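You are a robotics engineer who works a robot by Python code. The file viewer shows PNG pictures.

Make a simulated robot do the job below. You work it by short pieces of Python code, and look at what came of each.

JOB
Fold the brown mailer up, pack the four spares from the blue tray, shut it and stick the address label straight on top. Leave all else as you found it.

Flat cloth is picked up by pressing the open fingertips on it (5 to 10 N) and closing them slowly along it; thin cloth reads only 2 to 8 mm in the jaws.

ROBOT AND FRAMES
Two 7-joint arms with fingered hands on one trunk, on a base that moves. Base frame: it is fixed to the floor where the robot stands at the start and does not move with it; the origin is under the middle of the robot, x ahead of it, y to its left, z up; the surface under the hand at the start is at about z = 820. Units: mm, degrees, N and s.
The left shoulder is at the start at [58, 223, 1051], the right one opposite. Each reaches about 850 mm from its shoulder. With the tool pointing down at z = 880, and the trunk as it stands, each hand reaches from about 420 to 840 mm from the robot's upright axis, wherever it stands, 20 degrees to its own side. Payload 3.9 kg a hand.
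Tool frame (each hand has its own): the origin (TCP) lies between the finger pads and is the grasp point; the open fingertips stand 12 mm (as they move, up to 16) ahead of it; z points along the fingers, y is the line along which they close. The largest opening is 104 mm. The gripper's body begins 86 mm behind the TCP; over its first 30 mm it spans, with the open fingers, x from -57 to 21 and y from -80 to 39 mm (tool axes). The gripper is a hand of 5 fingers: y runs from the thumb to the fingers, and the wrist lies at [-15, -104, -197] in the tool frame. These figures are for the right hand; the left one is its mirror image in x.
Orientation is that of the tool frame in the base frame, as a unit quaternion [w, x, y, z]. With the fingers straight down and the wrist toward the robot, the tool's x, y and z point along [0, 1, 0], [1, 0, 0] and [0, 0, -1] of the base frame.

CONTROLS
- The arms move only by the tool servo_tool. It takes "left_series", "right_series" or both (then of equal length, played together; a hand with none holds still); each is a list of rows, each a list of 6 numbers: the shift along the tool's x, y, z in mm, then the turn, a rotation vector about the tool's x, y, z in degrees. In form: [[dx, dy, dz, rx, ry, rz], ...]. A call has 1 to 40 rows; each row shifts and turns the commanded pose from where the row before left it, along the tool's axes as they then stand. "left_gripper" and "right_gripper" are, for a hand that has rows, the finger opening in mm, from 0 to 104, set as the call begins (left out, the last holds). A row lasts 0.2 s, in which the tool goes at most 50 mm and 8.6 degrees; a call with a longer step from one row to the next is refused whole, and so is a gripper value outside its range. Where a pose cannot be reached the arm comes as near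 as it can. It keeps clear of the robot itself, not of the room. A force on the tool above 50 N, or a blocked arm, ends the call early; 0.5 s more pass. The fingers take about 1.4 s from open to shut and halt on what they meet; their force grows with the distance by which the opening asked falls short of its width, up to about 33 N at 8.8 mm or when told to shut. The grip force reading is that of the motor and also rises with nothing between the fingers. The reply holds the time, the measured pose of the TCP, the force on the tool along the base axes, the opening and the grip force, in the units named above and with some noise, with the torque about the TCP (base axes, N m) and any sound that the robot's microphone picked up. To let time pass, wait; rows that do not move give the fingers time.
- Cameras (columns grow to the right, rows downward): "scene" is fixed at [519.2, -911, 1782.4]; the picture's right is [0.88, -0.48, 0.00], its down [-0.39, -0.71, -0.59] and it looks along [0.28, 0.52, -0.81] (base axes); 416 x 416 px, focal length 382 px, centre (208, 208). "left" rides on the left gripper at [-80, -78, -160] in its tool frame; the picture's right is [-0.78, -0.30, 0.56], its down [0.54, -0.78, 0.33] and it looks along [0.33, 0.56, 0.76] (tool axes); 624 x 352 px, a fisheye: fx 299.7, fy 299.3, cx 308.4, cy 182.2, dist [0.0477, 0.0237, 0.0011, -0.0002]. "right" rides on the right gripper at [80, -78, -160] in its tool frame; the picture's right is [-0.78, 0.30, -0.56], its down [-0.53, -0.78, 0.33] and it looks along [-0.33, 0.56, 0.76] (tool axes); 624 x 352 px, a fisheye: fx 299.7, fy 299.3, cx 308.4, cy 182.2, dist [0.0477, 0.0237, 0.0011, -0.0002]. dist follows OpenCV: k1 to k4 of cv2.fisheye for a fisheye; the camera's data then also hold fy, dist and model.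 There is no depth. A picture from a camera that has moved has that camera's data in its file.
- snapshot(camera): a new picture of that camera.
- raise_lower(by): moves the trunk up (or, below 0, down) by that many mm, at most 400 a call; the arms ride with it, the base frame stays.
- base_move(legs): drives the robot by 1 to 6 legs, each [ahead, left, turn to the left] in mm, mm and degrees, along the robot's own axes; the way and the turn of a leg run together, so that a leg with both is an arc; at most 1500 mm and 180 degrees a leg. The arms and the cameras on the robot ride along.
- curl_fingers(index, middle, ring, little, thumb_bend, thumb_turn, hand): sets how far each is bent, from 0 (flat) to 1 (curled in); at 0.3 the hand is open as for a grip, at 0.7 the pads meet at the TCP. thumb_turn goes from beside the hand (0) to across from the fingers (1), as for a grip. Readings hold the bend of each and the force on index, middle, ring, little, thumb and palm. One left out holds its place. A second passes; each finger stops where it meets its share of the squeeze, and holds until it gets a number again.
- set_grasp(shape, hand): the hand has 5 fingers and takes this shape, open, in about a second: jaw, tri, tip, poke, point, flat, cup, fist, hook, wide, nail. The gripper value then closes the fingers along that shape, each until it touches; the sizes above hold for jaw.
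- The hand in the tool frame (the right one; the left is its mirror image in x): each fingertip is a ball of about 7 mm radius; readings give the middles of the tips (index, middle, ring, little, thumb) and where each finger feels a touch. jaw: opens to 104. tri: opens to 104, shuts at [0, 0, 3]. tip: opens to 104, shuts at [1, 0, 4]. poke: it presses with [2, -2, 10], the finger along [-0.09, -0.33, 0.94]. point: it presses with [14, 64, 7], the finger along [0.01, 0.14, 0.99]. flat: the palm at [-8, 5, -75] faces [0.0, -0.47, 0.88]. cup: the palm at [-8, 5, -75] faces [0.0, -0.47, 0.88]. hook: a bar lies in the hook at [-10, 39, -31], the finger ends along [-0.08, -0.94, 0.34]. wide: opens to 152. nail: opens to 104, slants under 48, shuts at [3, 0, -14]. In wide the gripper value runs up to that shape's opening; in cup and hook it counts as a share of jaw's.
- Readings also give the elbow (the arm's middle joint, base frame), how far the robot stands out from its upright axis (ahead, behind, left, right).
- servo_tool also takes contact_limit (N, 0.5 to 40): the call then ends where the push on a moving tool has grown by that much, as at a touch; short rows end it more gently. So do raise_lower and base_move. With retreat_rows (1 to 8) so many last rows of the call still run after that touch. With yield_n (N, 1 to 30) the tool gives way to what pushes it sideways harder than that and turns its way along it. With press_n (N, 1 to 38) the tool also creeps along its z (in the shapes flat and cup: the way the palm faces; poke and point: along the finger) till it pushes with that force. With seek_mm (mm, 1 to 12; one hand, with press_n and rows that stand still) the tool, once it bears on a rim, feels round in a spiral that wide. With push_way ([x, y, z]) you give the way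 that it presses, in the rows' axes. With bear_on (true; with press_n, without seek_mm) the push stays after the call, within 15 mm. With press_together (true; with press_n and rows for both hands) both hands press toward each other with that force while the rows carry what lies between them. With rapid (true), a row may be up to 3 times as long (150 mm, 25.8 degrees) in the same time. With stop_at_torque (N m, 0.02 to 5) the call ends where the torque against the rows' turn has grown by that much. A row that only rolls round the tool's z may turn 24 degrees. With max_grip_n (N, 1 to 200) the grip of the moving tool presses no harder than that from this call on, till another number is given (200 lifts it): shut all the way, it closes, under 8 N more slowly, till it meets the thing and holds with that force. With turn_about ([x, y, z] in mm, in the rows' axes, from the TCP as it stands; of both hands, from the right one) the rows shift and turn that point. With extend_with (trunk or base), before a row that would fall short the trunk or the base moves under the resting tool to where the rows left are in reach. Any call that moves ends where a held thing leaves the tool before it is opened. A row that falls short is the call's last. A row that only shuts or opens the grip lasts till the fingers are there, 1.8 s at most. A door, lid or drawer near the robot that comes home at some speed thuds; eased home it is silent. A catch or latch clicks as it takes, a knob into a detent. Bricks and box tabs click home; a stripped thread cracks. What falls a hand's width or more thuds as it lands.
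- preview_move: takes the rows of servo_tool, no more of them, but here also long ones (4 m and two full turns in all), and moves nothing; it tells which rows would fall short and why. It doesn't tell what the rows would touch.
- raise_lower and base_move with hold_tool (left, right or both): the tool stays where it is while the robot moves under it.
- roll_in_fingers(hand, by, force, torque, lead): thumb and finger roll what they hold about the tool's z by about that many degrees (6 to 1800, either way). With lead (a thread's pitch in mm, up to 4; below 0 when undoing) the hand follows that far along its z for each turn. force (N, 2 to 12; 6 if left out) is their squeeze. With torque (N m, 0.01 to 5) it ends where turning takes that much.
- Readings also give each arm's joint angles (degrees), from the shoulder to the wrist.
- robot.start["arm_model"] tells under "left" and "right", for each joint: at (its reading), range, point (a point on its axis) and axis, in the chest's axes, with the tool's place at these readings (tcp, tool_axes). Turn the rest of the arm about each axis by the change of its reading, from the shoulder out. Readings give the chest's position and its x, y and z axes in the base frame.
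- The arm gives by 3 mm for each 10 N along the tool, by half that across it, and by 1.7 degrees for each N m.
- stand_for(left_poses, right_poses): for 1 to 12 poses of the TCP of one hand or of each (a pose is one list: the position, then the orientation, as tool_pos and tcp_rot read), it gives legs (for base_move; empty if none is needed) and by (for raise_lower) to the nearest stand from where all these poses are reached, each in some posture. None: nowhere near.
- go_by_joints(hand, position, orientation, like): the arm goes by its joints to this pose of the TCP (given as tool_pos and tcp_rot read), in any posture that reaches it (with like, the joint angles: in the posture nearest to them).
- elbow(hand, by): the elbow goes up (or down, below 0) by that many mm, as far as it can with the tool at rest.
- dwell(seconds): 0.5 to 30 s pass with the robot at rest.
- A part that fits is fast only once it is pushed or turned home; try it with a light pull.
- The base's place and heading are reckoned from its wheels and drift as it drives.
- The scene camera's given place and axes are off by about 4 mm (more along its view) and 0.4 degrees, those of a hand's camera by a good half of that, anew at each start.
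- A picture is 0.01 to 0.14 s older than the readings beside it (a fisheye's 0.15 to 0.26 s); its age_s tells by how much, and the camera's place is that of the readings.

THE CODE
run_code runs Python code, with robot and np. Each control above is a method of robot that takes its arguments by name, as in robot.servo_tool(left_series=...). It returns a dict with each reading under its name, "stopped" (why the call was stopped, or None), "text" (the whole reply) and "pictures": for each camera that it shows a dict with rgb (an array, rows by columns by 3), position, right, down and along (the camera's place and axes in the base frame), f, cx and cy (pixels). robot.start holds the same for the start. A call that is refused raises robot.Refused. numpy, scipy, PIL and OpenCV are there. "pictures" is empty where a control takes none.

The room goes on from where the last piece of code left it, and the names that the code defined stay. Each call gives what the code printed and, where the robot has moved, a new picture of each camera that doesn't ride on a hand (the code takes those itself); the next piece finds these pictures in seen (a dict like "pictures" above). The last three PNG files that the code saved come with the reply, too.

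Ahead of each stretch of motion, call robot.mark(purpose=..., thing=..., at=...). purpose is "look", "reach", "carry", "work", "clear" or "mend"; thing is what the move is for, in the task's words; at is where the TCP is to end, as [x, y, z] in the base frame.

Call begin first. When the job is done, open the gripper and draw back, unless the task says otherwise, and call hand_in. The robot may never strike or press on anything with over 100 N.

Request:
begin()

```text
The code runs in /workdir/runs/start0.
time_s: 0.0
left_tool_pos: [576.2, 202.2, 1096.7]
left_tcp_rot: [-0.001, 0.707, 0.708, -0.001]
left_wrist_force: [0.9, 0.2, -0.2]
left_torque: [-0.01, -0.04, -0.02]
left_gripper_width: 103.5
left_finger_force: 0.1
left_shape: jaw
left_bend: [0.3, 0.3, 0.3, 0.3, 0.3, 0.97]
left_finger forces: [0.0, 0.0, 0.1, 0.1, 0.0, 0.0]
left_fingertips: [[-6.5, 57.3, 3.0], [10.9, 59.2, 3.5], [28.2, 60.0, 0.1], [42.6, 56.8, -18.8], [-0.2, -60.0, 1.1]]
left_joint angles: [98.5, 28.7, -38.5, 88.8, 52.7, -114.9, 36.3]
left_elbow: [350.8, 370.9, 1059.3]
right_tool_pos: [505.2, -271.2, 1082.9]
right_tcp_rot: [-0.001, 0.707, 0.707, -0.001]
right_wrist_force: [1.3, 0.9, -0.1]
right_torque: [-0.01, -0.02, -0.01]
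right_gripper_width: 103.6
right_finger_force: 0.0
right_shape: jaw
right_bend: [0.3, 0.3, 0.3, 0.3, 0.3, 0.97]
right_finger forces: [0.0, 0.0, 0.0, 0.0, 0.1, 0.0]
right_fingertips: [[6.1, 58.3, 3.2], [-10.4, 58.3, 4.2], [-28.3, 58.7, -0.1], [-42.6, 56.8, -19.0], [0.0, -59.0, 2.0]]
right_joint angles: [98.8, 48.8, -41.9, 105.0, -110.1, 111.9, -138.1]
right_elbow: [283.4, -461.7, 1062.1]
trunk travel left (down, up): [-175.0, 216.0]
robot x, y, heading: [-1.8, -2.7, -0.0]
stands out: [652.0, 423.0, 449.0, 542.0]
chest position: [21.1, -0.6, 1056.9]
chest axes: [[0.9856, 0.0001, -0.1689], [0.0, 1.0, 0.0005], [0.1689, -0.0005, 0.9856]]
at 0 s; pictures: scene
```

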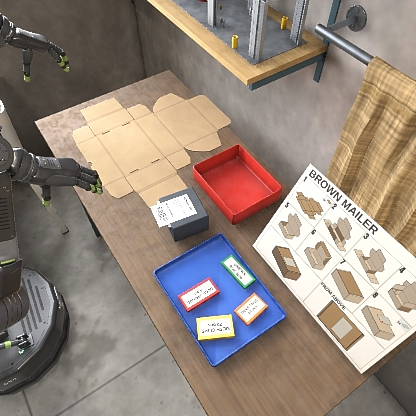

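```python
from PIL import Image
import cv2, json
print(robot.start.keys())
P={}
for c in ['scene','left','right']:
    r=robot.snapshot(camera=c)
    p=r['pictures'][c]; P[c]=p
    print(c,{k:v for k,v in p.items() if k!='rgb'})
    im=Image.fromarray(p['rgb'])
    s=3 if c=='scene' else 2
    im.resize((im.width*s,im.height*s),Image.LANCZOS).save(f'{c}0.png')
print(robot.start['arm_model'])
```

```text
dict_keys(['stopped', 'text', 'time_s', 'left_tool_pos', 'left_tcp_rot', 'left_wrist_force', 'left_torque', 'left_gripper_width', 'left_finger_force', 'left_shape', 'left_bend', 'left_finger forces', 'left_fingertips', 'left_joint angles', 'left_elbow', 'right_tool_pos', 'right_tcp_rot', 'right_wrist_force', 'right_torque', 'right_gripper_width', 'right_finger_force', 'right_shape', 'right_bend', 'right_finger forces', 'right_fingertips', 'right_joint angles', 'right_elbow', 'trunk travel left (down, up)', 'robot x, y, heading', 'stands out', 'chest position', 'chest axes', 'pictures', 'arm_model'])
scene {'position': array([ 519.2, -911. , 1782.4]), 'right': array([ 0.8788, -0.4772,  0.    ]), 'down': array([-0.3859, -0.7106, -0.5883]), 'along': array([ 0.2808,  0.517 , -0.8086]), 'f': 382.0, 'cx': 208.0, 'cy': 208.0, 'age_s': 0.081}
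left {'position': array([ 499.5,  120.7, 1256.8]), 'right': array([-0.2965, -0.7765, -0.556 ]), 'down': array([-0.7779,  0.5342, -0.3311]), 'along': array([ 0.5541,  0.3343, -0.7624]), 'f': 299.7, 'cx': 308.4, 'cy': 182.2, 'fy': 299.3, 'dist': array([ 0.0477,  0.0237,  0.0011, -0.0002]), 'model': 'fisheye', 'age_s': 0.194}
right {'position': array([ 427.9, -189.9, 1242.5]), 'right': array([ 0.2972, -0.777 ,  0.555 ]), 'down': array([-0.778 , -0.534 , -0.3311]), 'along': array([ 0.5536, -0.3333, -0.7631]), 'f': 299.7, 'cx': 308.4, 'cy': 182.2, 'fy': 299.3, 'dist': array([ 0.0477,  0.0237,  0.0011, -0.0002]), 'model': 'fisheye', 'age_s': 0.224}
{'left': {'at': [98.53, 28.71, -38.5, 88.83, 52.71, -114.86, 36.29], 'range': [[-66.0, 170.0], [-23.0, 147.0], [-147.0, 147.0], [2.0, 144.0], [-164.0, 164.0], [-115.0, 115.0], [-172.0, 172.0]], 'point': [[37.4, 154.0, 0.2], [37.4, 223.5, 0.2], [122.6, 270.8, 13.2], [325.0, 370.0, 59.8], [361.2, 328.0, 141.6], [401.3, 217.8, 310.6], [441.4, 217.8, 272.9]], 'axis': [[-0.0001, -1.0, 0.0005], [-0.1508, 0.0005, 0.9886], [-0.867, -0.4804, -0.132], [0.4655, -0.6866, -0.5584], [-0.1953, 0.5357, -0.8215], [-0.4048, -0.807, -0.43], [-0.7284, 0.0003, 0.6852]], 'slides': [False, False, False, False, False, False, False], 'tcp': [537.7, 202.7, 133.9], 'tool_axes': [[-0.0009, 1.0, -0.0014], [0.9855, 0.0011, 0.1694], [0.1694, -0.0012, -0.9855]]}, 'right': {'at': [98.77, 48.78, -41.94, 104.97, -110.09, 111.94, -138.08], 'range': [[-66.0, 170.0], [-23.0, 147.0], [-147.0, 147.0], [2.0, 144.0], [-164.0, 164.0], [-115.0, 115.0], [-172.0, 172.0]], 'point': [[37.4, -153.0, 0.4], [37.4, -222.6, 0.4], [101.3, -296.5, 10.5], [258.3, -460.2, 50.2], [292.2, -412.4, 129.8], [333.4, -284.9, 285.7], [373.5, -284.9, 248.1]], 'axis': [[-0.0001, -1.0, 0.0005], [0.1548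, -0.0005, -0.9879], [0.6509, -0.7522, 0.1024], [-0.6563, -0.4898, 0.5739], [0.2004, 0.6202, 0.7585], [-0.4578, 0.7437, -0.4871], [0.7285, -0.0002, -0.685]], 'slides': [False, False, False, False, False, False, False], 'tcp': [469.8, -269.9, 109.1], 'tool_axes': [[-0.0002, 1.0, -0.0005], [0.9855, 0.0002, 0.1696], [0.1696, -0.0005, -0.9855]]}}
at 0 s; pictures: scene0.png, left0.png, right0.png
```

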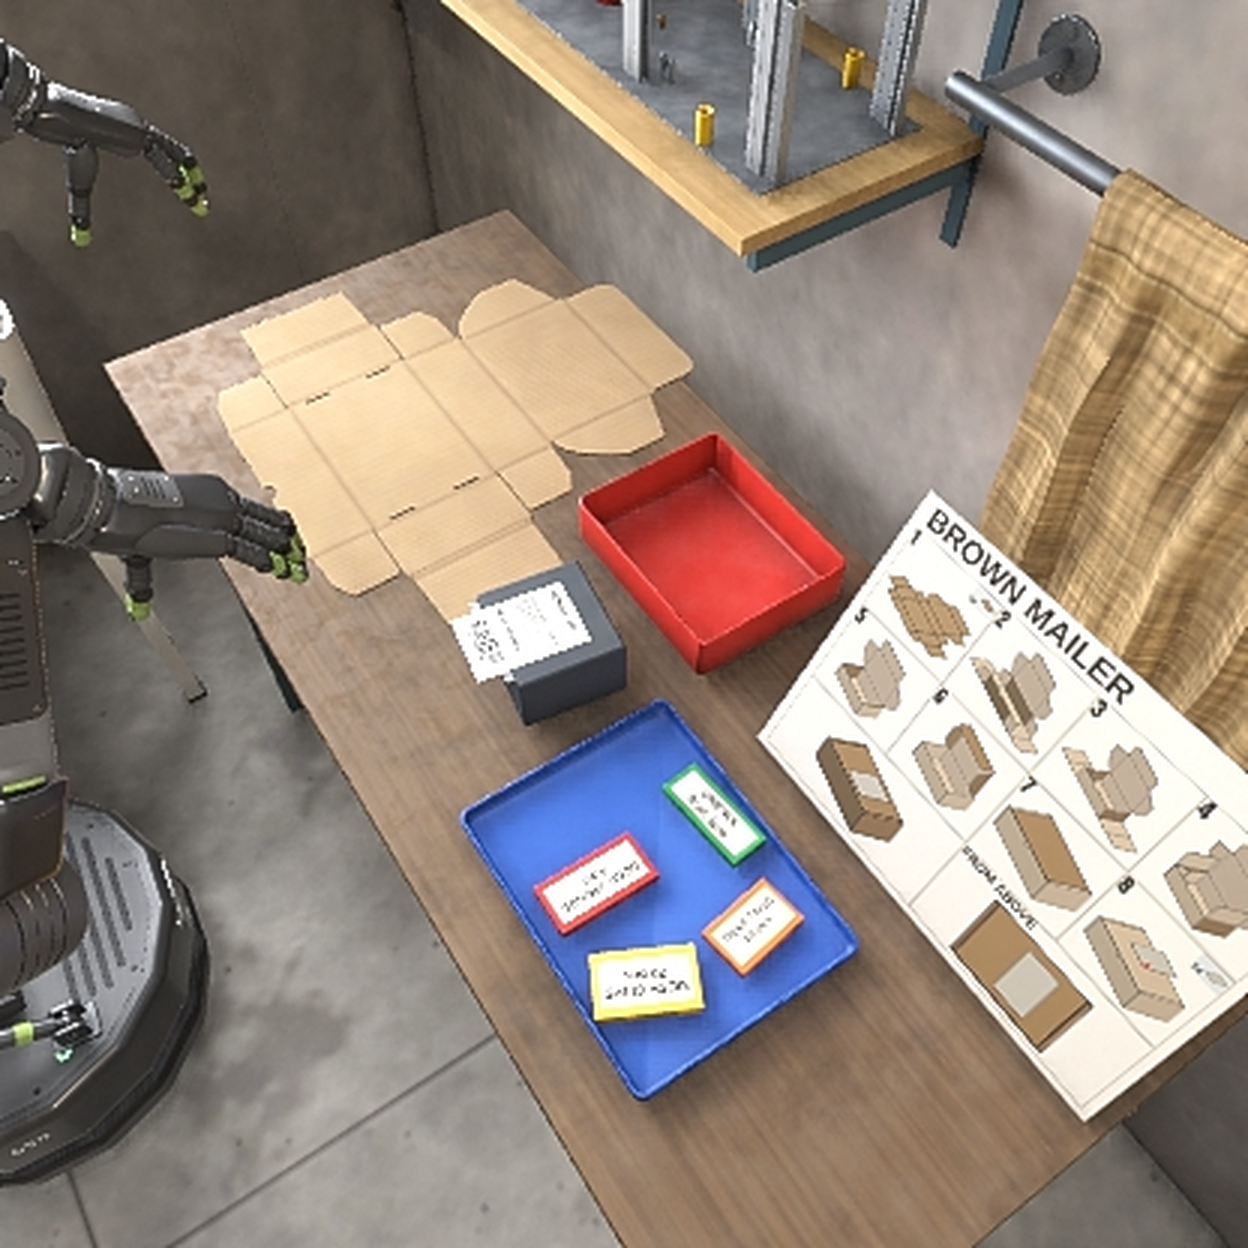

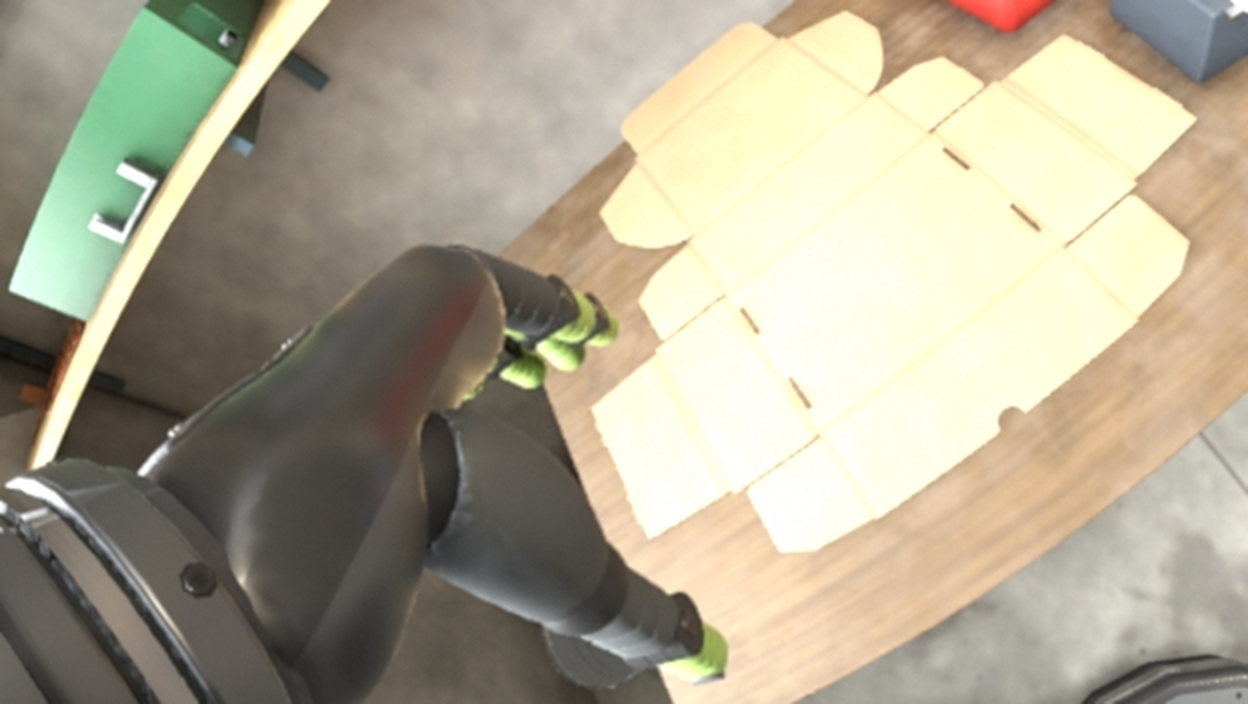

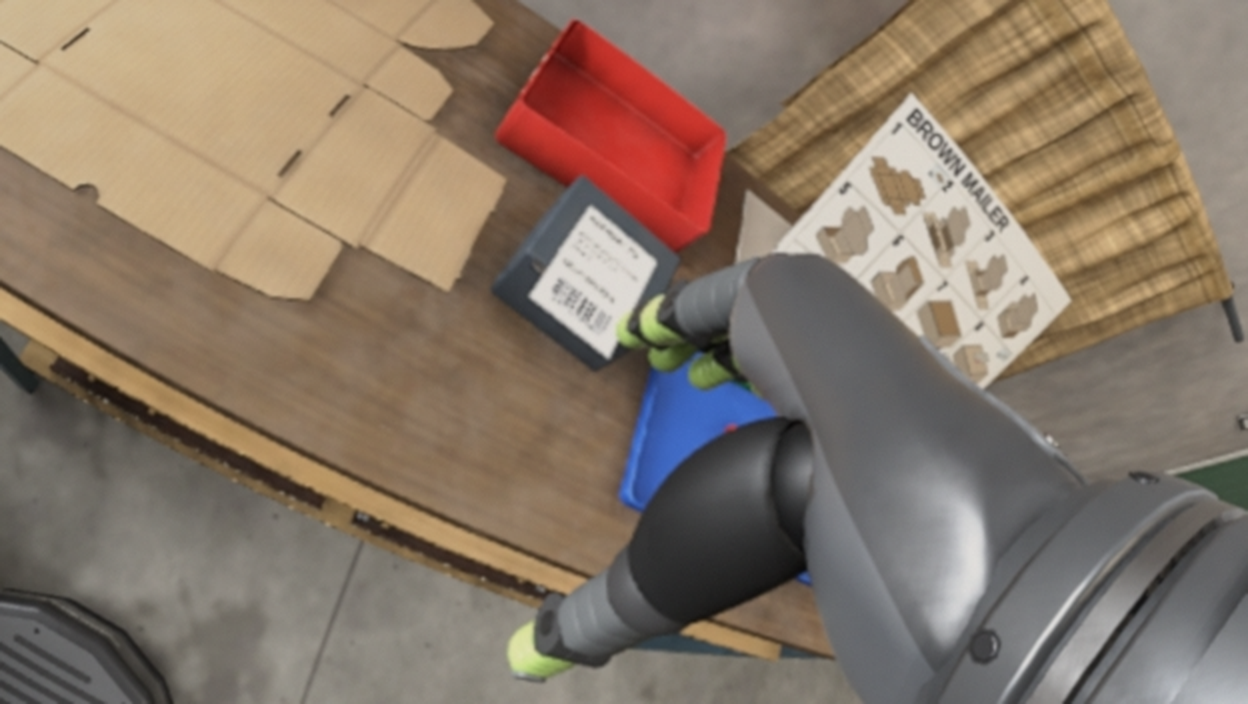

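```python
from scipy.spatial.transform import Rotation as Rot
from PIL import ImageDraw
def snap(c,n=1):
    acc=None
    for i in range(n):
        p=robot.snapshot(camera=c)['pictures'][c]
        acc=p['rgb'].astype(float) if acc is None else acc+p['rgb']
    p=dict(p); p['rgb']=(acc/n).round().astype(np.uint8); return p
def proj(p,X):
    X=np.asarray(X,float); d=X-p['position']
    x=d@p['right']; y=d@p['down']; z=d@p['along']
    if p.get('model')=='fisheye':
        r=np.hypot(x,y); th=np.arctan2(r,z); k=p['dist']
        td=th*(1+k[0]*th**2+k[1]*th**4+k[2]*th**6+k[3]*th**8)
        s=td/np.maximum(r,1e-9)
        return np.stack([p['f']*x*s+p['cx'],p['fy']*y*s+p['cy']],-1)
    return np.stack([p['f']*x/z+p['cx'],p['f']*y/z+p['cy']],-1)
def ray(p,u,v):
    if p.get('model')=='fisheye':
        a=(u-p['cx'])/p['f']; b=(v-p['cy'])/p['fy']; td=np.hypot(a,b); th=td; k=p['dist']
        for i in range(30): th=td/(1+k[0]*th**2+k[1]*th**4+k[2]*th**6+k[3]*th**8)
        s=np.sin(th)/max(td,1e-9); d=np.array([a*s,b*s,np.cos(th)])
    else:
        d=np.array([(u-p['cx'])/p['f'],(v-p['cy'])/p['f'],1.]); d/=np.linalg.norm(d)
    return d[0]*p['right']+d[1]*p['down']+d[2]*p['along']
def bp(p,u,v,z=820):
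    d=ray(p,u,v); return p['position']+d*(z-p['position'][2])/d[2]
def tri(obs):
    A=np.zeros((3,3)); b=np.zeros(3)
    for p,u,v in obs:
        d=ray(p,u,v); M=np.eye(3)-np.outer(d,d); A+=M; b+=M@p['position']
    X=np.linalg.solve(A,b)
    return X,[np.round(proj(p,X)-[u,v],1) for p,u,v in obs]
def top(p,x0,x1,y0,y1,z=821,s=2,grid=50,name=None,enh=False):
    # up = +x, left = +y
    xs=np.arange(x1,x0,-1/s); ys=np.arange(y1,y0,-1/s)
    Xg,Yg=np.meshgrid(xs,ys,indexing='ij')
    uv=proj(p,np.stack([Xg,Yg,np.full_like(Xg,z)],-1)).astype(np.float32)
    im=cv2.remap(p['rgb'],uv[...,0],uv[...,1],cv2.INTER_CUBIC)
    if enh:
        f=im.astype(float); im=np.clip(f+enh*(f-cv2.GaussianBlur(f,(0,0),4*s)),0,255).astype(np.uint8)
    I=Image.fromarray(im); D=ImageDraw.Draw(I,'RGBA')
    if grid:
        for x in range(int(np.ceil(x0/grid))*grid,int(x1)+1,grid):
            D.line([(0,(x1-x)*s),(I.width,(x1-x)*s)],fill=(0,0,255,60)); D.text((2,(x1-x)*s),str(x),fill=(0,0,255,255))
        for y in range(int(np.ceil(y0/grid))*grid,int(y1)+1,grid):
            D.line([((y1-y)*s,0),((y1-y)*s,I.height)],fill=(0,0,255,60)); D.text(((y1-y)*s+2,2),str(y),fill=(0,0,255,255))
    if name: I.save(name)
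    return I
def crop(p,u0,v0,u1,v1,s,name):
    I=Image.fromarray(p['rgb']).crop((u0,v0,u1,v1)); I=I.resize((I.width*s,I.height*s),Image.LANCZOS); I.save(name); return I
S0=snap('scene',8); L0=snap('left',8); R0=snap('right',8)
top(S0,430,1030,-220,400,name='a.png',enh=1)
top(L0,430,1030,-220,400,name='b.png',enh=2)
top(R0,430,1030,-220,400,name='c.png',enh=1)
```

```text
at 0 s; pictures: a.png, b.png, c.png
```

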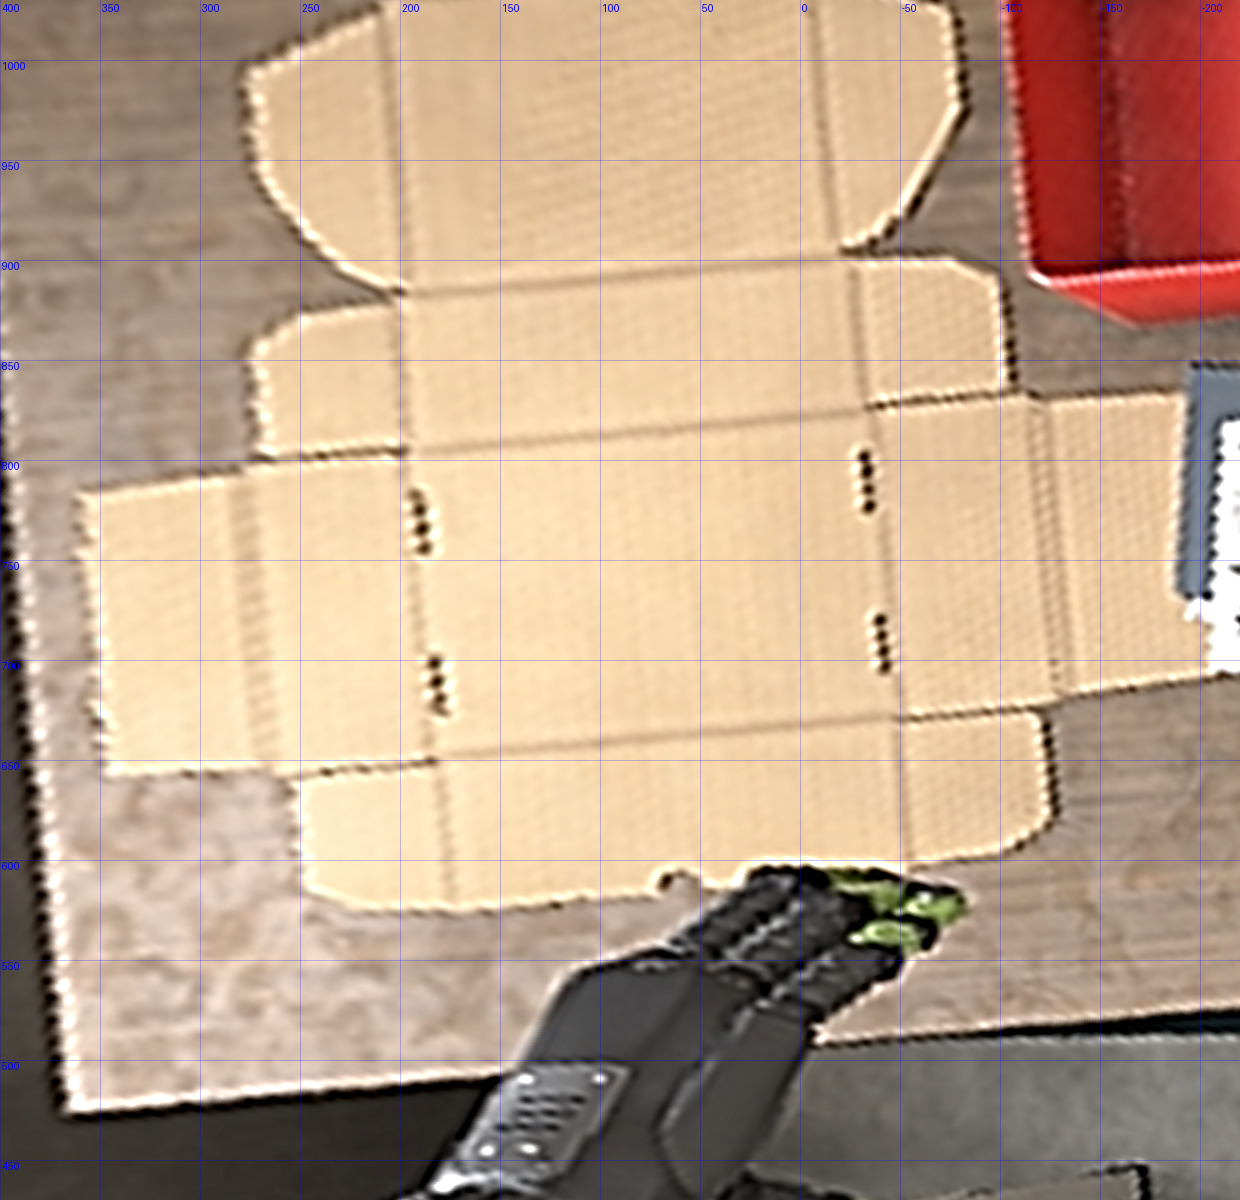

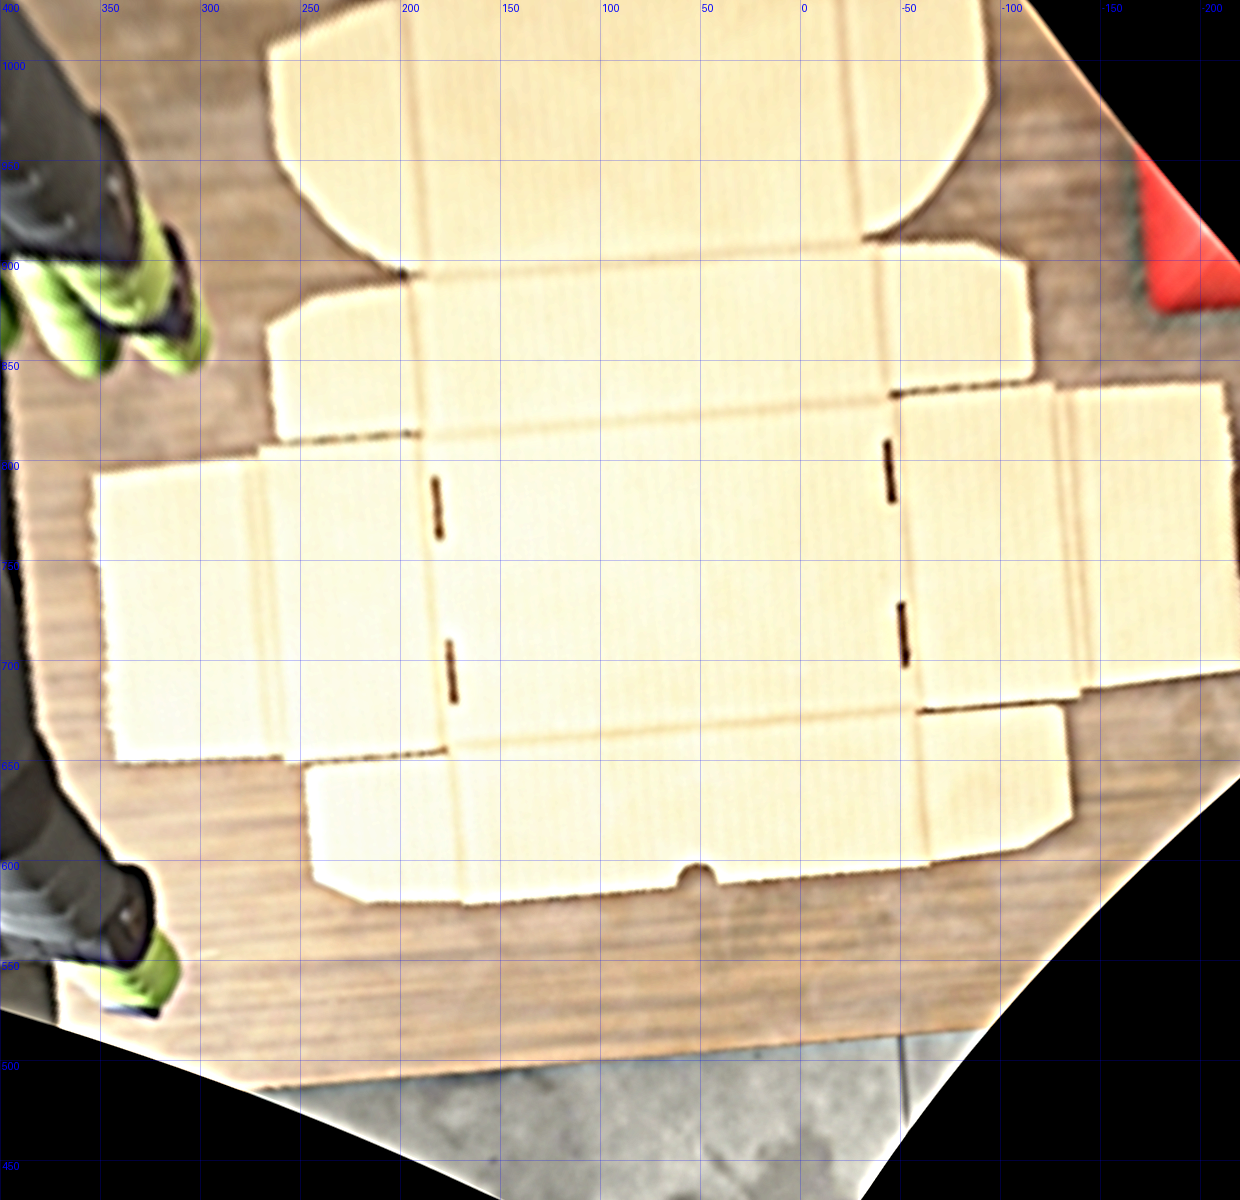

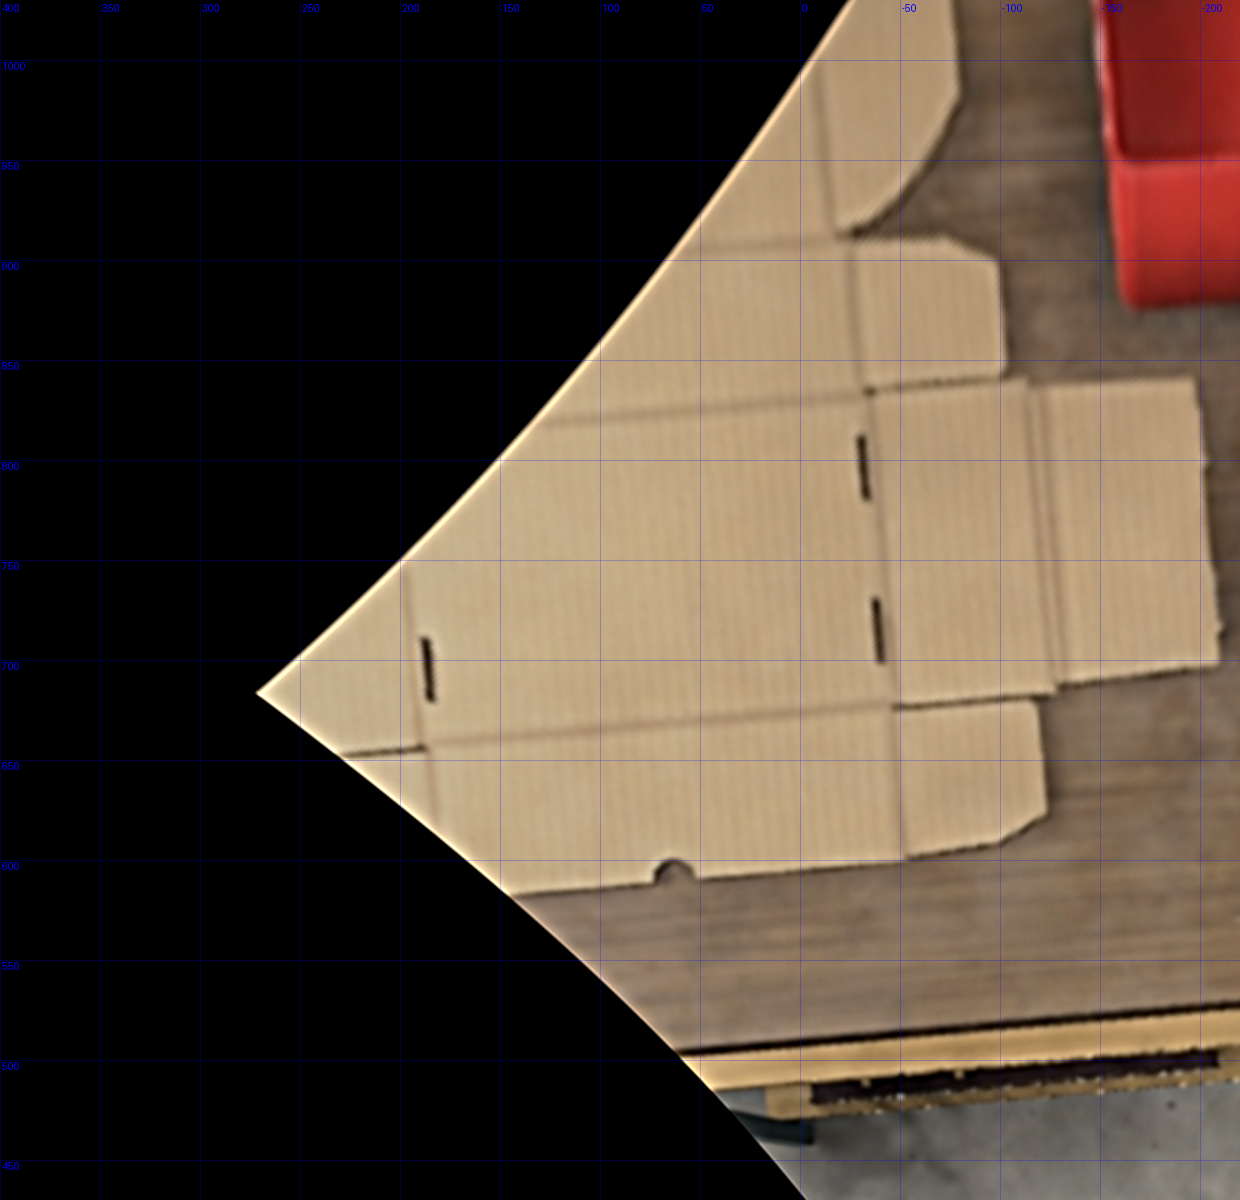

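```python
def t2uv(p,px,py,x1=1030,y1=400,z=821,s=2):
    return proj(p,[x1-py/s,y1-px/s,z])
pts={'slotRF':[(881,643),(903,634),(879,630)],'slotRB':[(866,482),(890,471),(864,467)],'slotLF':[(437,685),(452,672),(428,670)],'cornerRF':[(898,719),(918,712),(892,707)],'cornerRB':[(868,408),(890,395),(864,391)],'cornerLF':[(436,762),(446,750),(425,748)]}
for k,v in pts.items():
    o=[(p,*t2uv(p,*q)) for p,q in zip([S0,L0,R0],v)]
    print(k,tri(o)[0].round(1),tri(o)[1],tri(o[1:])[0].round(1),tri(o[:2])[0].round(1))
# card homography
src=np.float32([[933,490],[1300,800],[1087,1119],[759,738]])/3
crop(S0,245,155,416,380,6,'a.png')
crop(R0,380,40,545,200,7,'b.png')
top(S0,430,1150,-850,420,z=830,s=1,name='c.png',enh=0.5)
```

```text
slotRF [707.4 -46.3 831. ] [array([-0.1, -0.8]), array([-0.4,  0.7]), array([1.3, 1.4])] [704.9 -45.1 836.7] [707.7 -48.1 829.9]
slotRB [786.6 -39.4 831.7] [array([-0.2, -0.7]), array([-0.5,  0.7]), array([1.4, 1.2])] [782.5 -38.3 837.9] [787.1 -41.4 830.8]
slotLF [687.1 172.7 832.4] [array([ 0. , -0.8]), array([0.5, 0.9]), array([1. , 1.1])] [686.2 172.3 836.4] [687.8 172.2 830.4]
cornerRF [669.8 -53.4 830.5] [array([-0.2, -0.9]), array([-0.7,  0.8]), array([1.7, 1.9])] [666.8 -51.8 838. ] [670.1 -55.8 829. ]
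cornerRB [823.7 -39.5 831.2] [array([-0.2, -0.8]), array([-0.4,  0.8]), array([1.3, 1.4])] [819.  -38.3 837.9] [824.2 -41.6 830.2]
cornerLF [649.8 175.7 830.5] [array([ 0.2, -1. ]), array([0.6, 1. ]), array([0.9, 1.4])] [649.5 175.4 834.5] [650.2 175.5 828. ]
at 0 s; pictures: a.png, b.png, c.png
```

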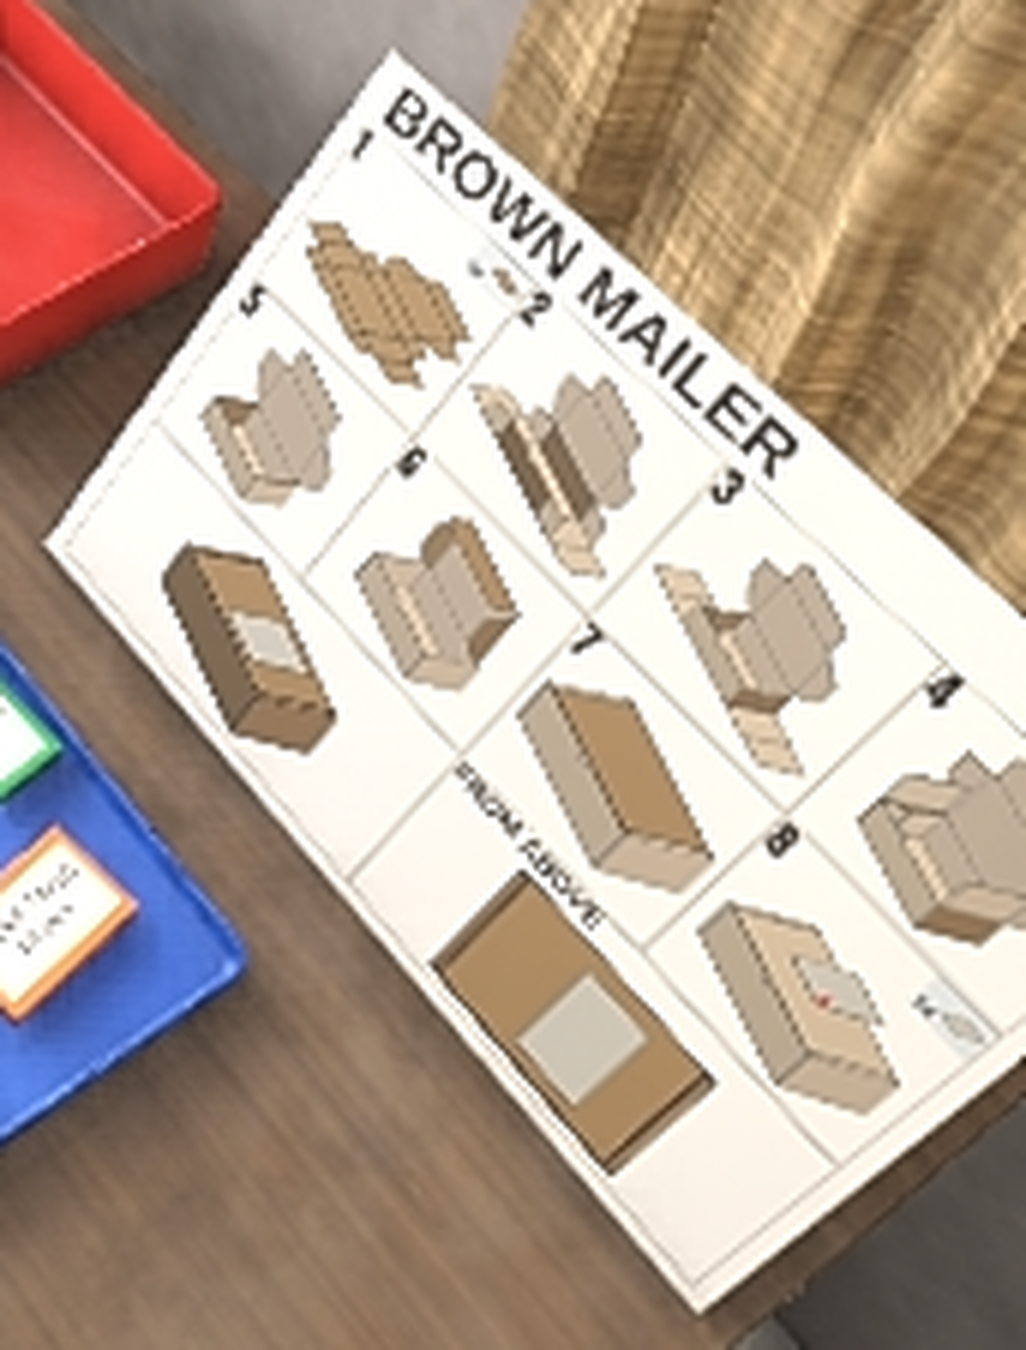

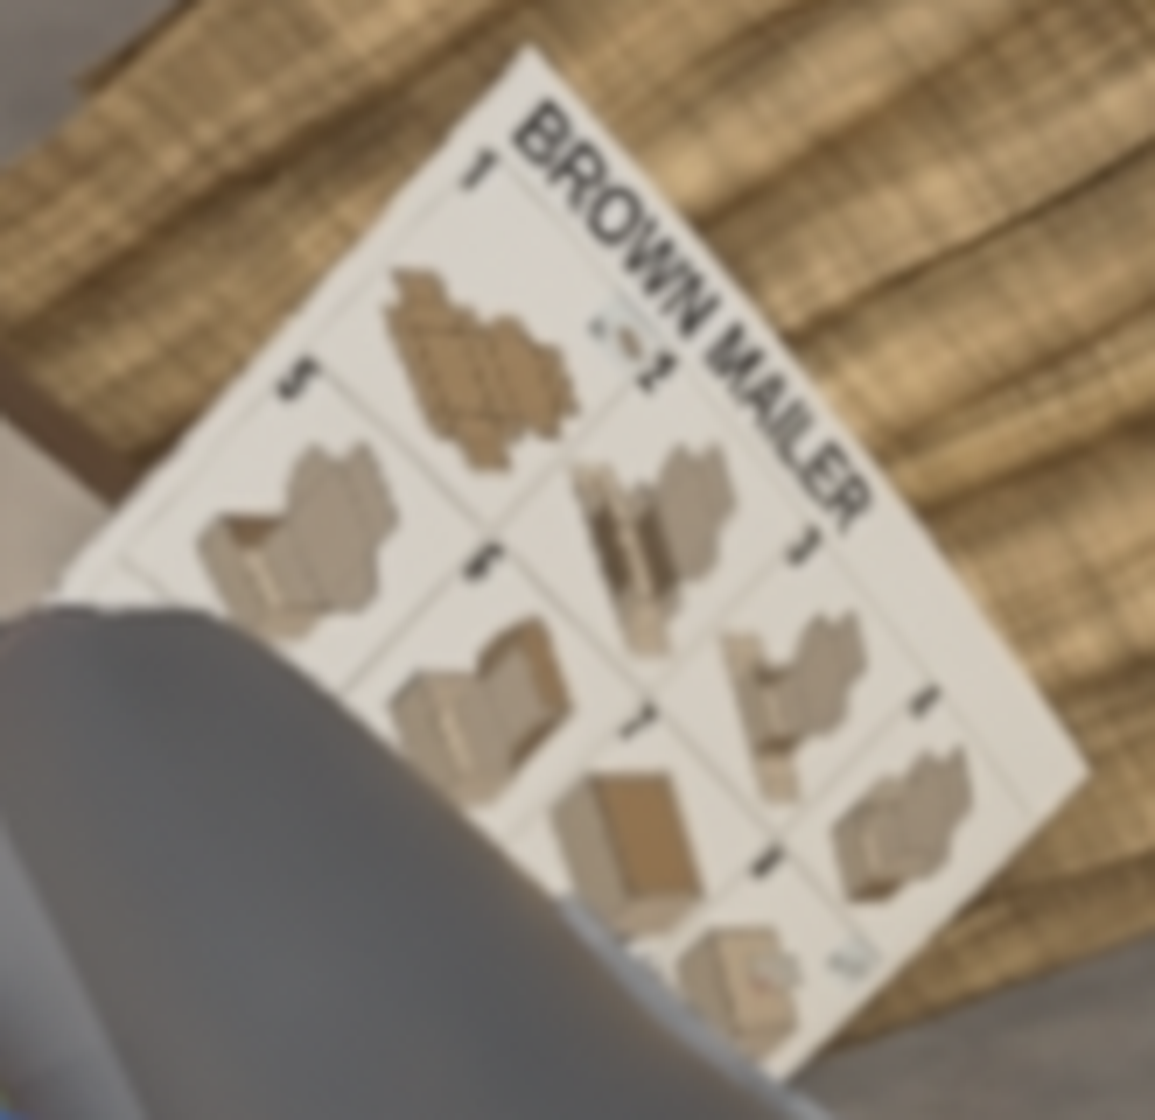

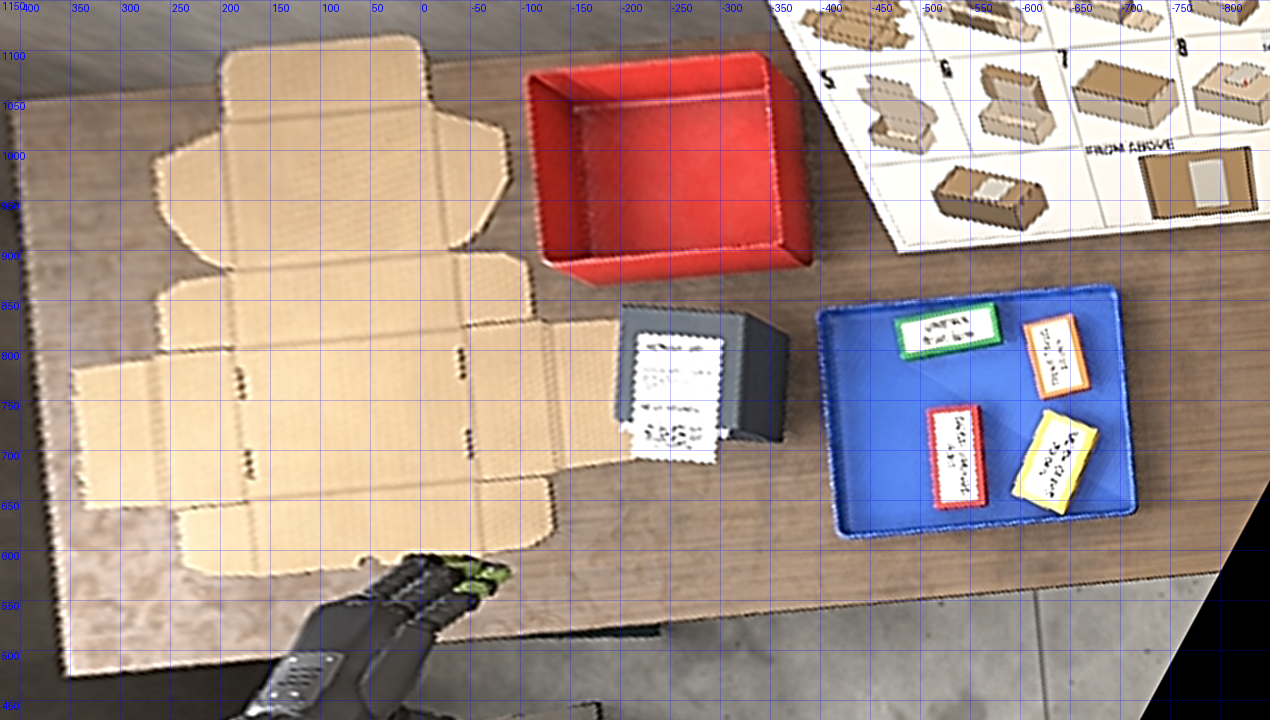

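```python
n=np.cross(ray(L0,330/2,2/2),ray(L0,45/2,455/2)); 
for q in [(745,254),(440,2)]:
    d=ray(S0,q[0]/3,q[1]/3); t=((L0['position']-S0['position'])@n)/(d@n); print('shelf',S0['position']+t*d)
print('table corners',[bp(S0,u/3,v/3,828).round() for u,v in [(104,367),(505,210)]])
# label corners
lab={'FL':[(452,623),(529,296)],'FR':[(477,683),(611,360)],'BL':[(560,581),(592,205)],'BR':[(593,637),(657,259)]}
for k,(a,b) in lab.items(): print(k,tri([(S0,a[0]/3-.33,a[1]/3-.33),(R0,b[0]/2-.25,b[1]/2-.25)]))
I=Image.new('RGB',(1280,1120))
I.paste(crop(L0,310,280,390,350,8,'t.png'),(0,0)); I.paste(crop(R0,240,280,320,350,8,'t.png'),(640,0))
I.paste(crop(L0,240,130,320,200,8,'t.png'),(0,560)); I.paste(crop(R0,300,130,380,200,8,'t.png'),(640,560)); I.save('a.png')
I=Image.new('RGB',(1280,640))
I.paste(crop(S0,0,30,80,110,8,'t.png'),(0,0)); I.paste(crop(S0,30,140,110,220,8,'t.png'),(640,0)); I.save('b.png')
I=Image.new('RGB',(1400,700))
I.paste(crop(S0,145,178,215,248,10,'t.png'),(0,0)); I.paste(crop(R0,243,85,343,185,7,'t.png'),(700,0)); I.save('c.png')
```

```text
shelf [1008.87483975 -226.84267811 1174.30218574]
shelf [ 944.31229747  281.35780704 1186.65351052]
table corners [array([475., 348., 828.]), array([1046.,  407.,  828.])]
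FL (array([ 685.276879  , -258.39905923,  892.44573195]), [array([ 0.4, -0.8]), array([-0.2,  1.7])])
FR (array([ 677.35882949, -335.61842699,  895.93765472]), [array([ 0.4, -0.7]), array([-0.2,  1.4])])
BL (array([ 797.06094176, -266.78602322,  898.72754295]), [array([ 0.2, -0.7]), array([-0.1,  1.1])])
BR (array([ 795.0594533 , -340.84345794,  896.62985033]), [array([ 0.3, -0.7]), array([-0.1,  1.1])])
at 0 s; pictures: b.png, t.png, c.png
```

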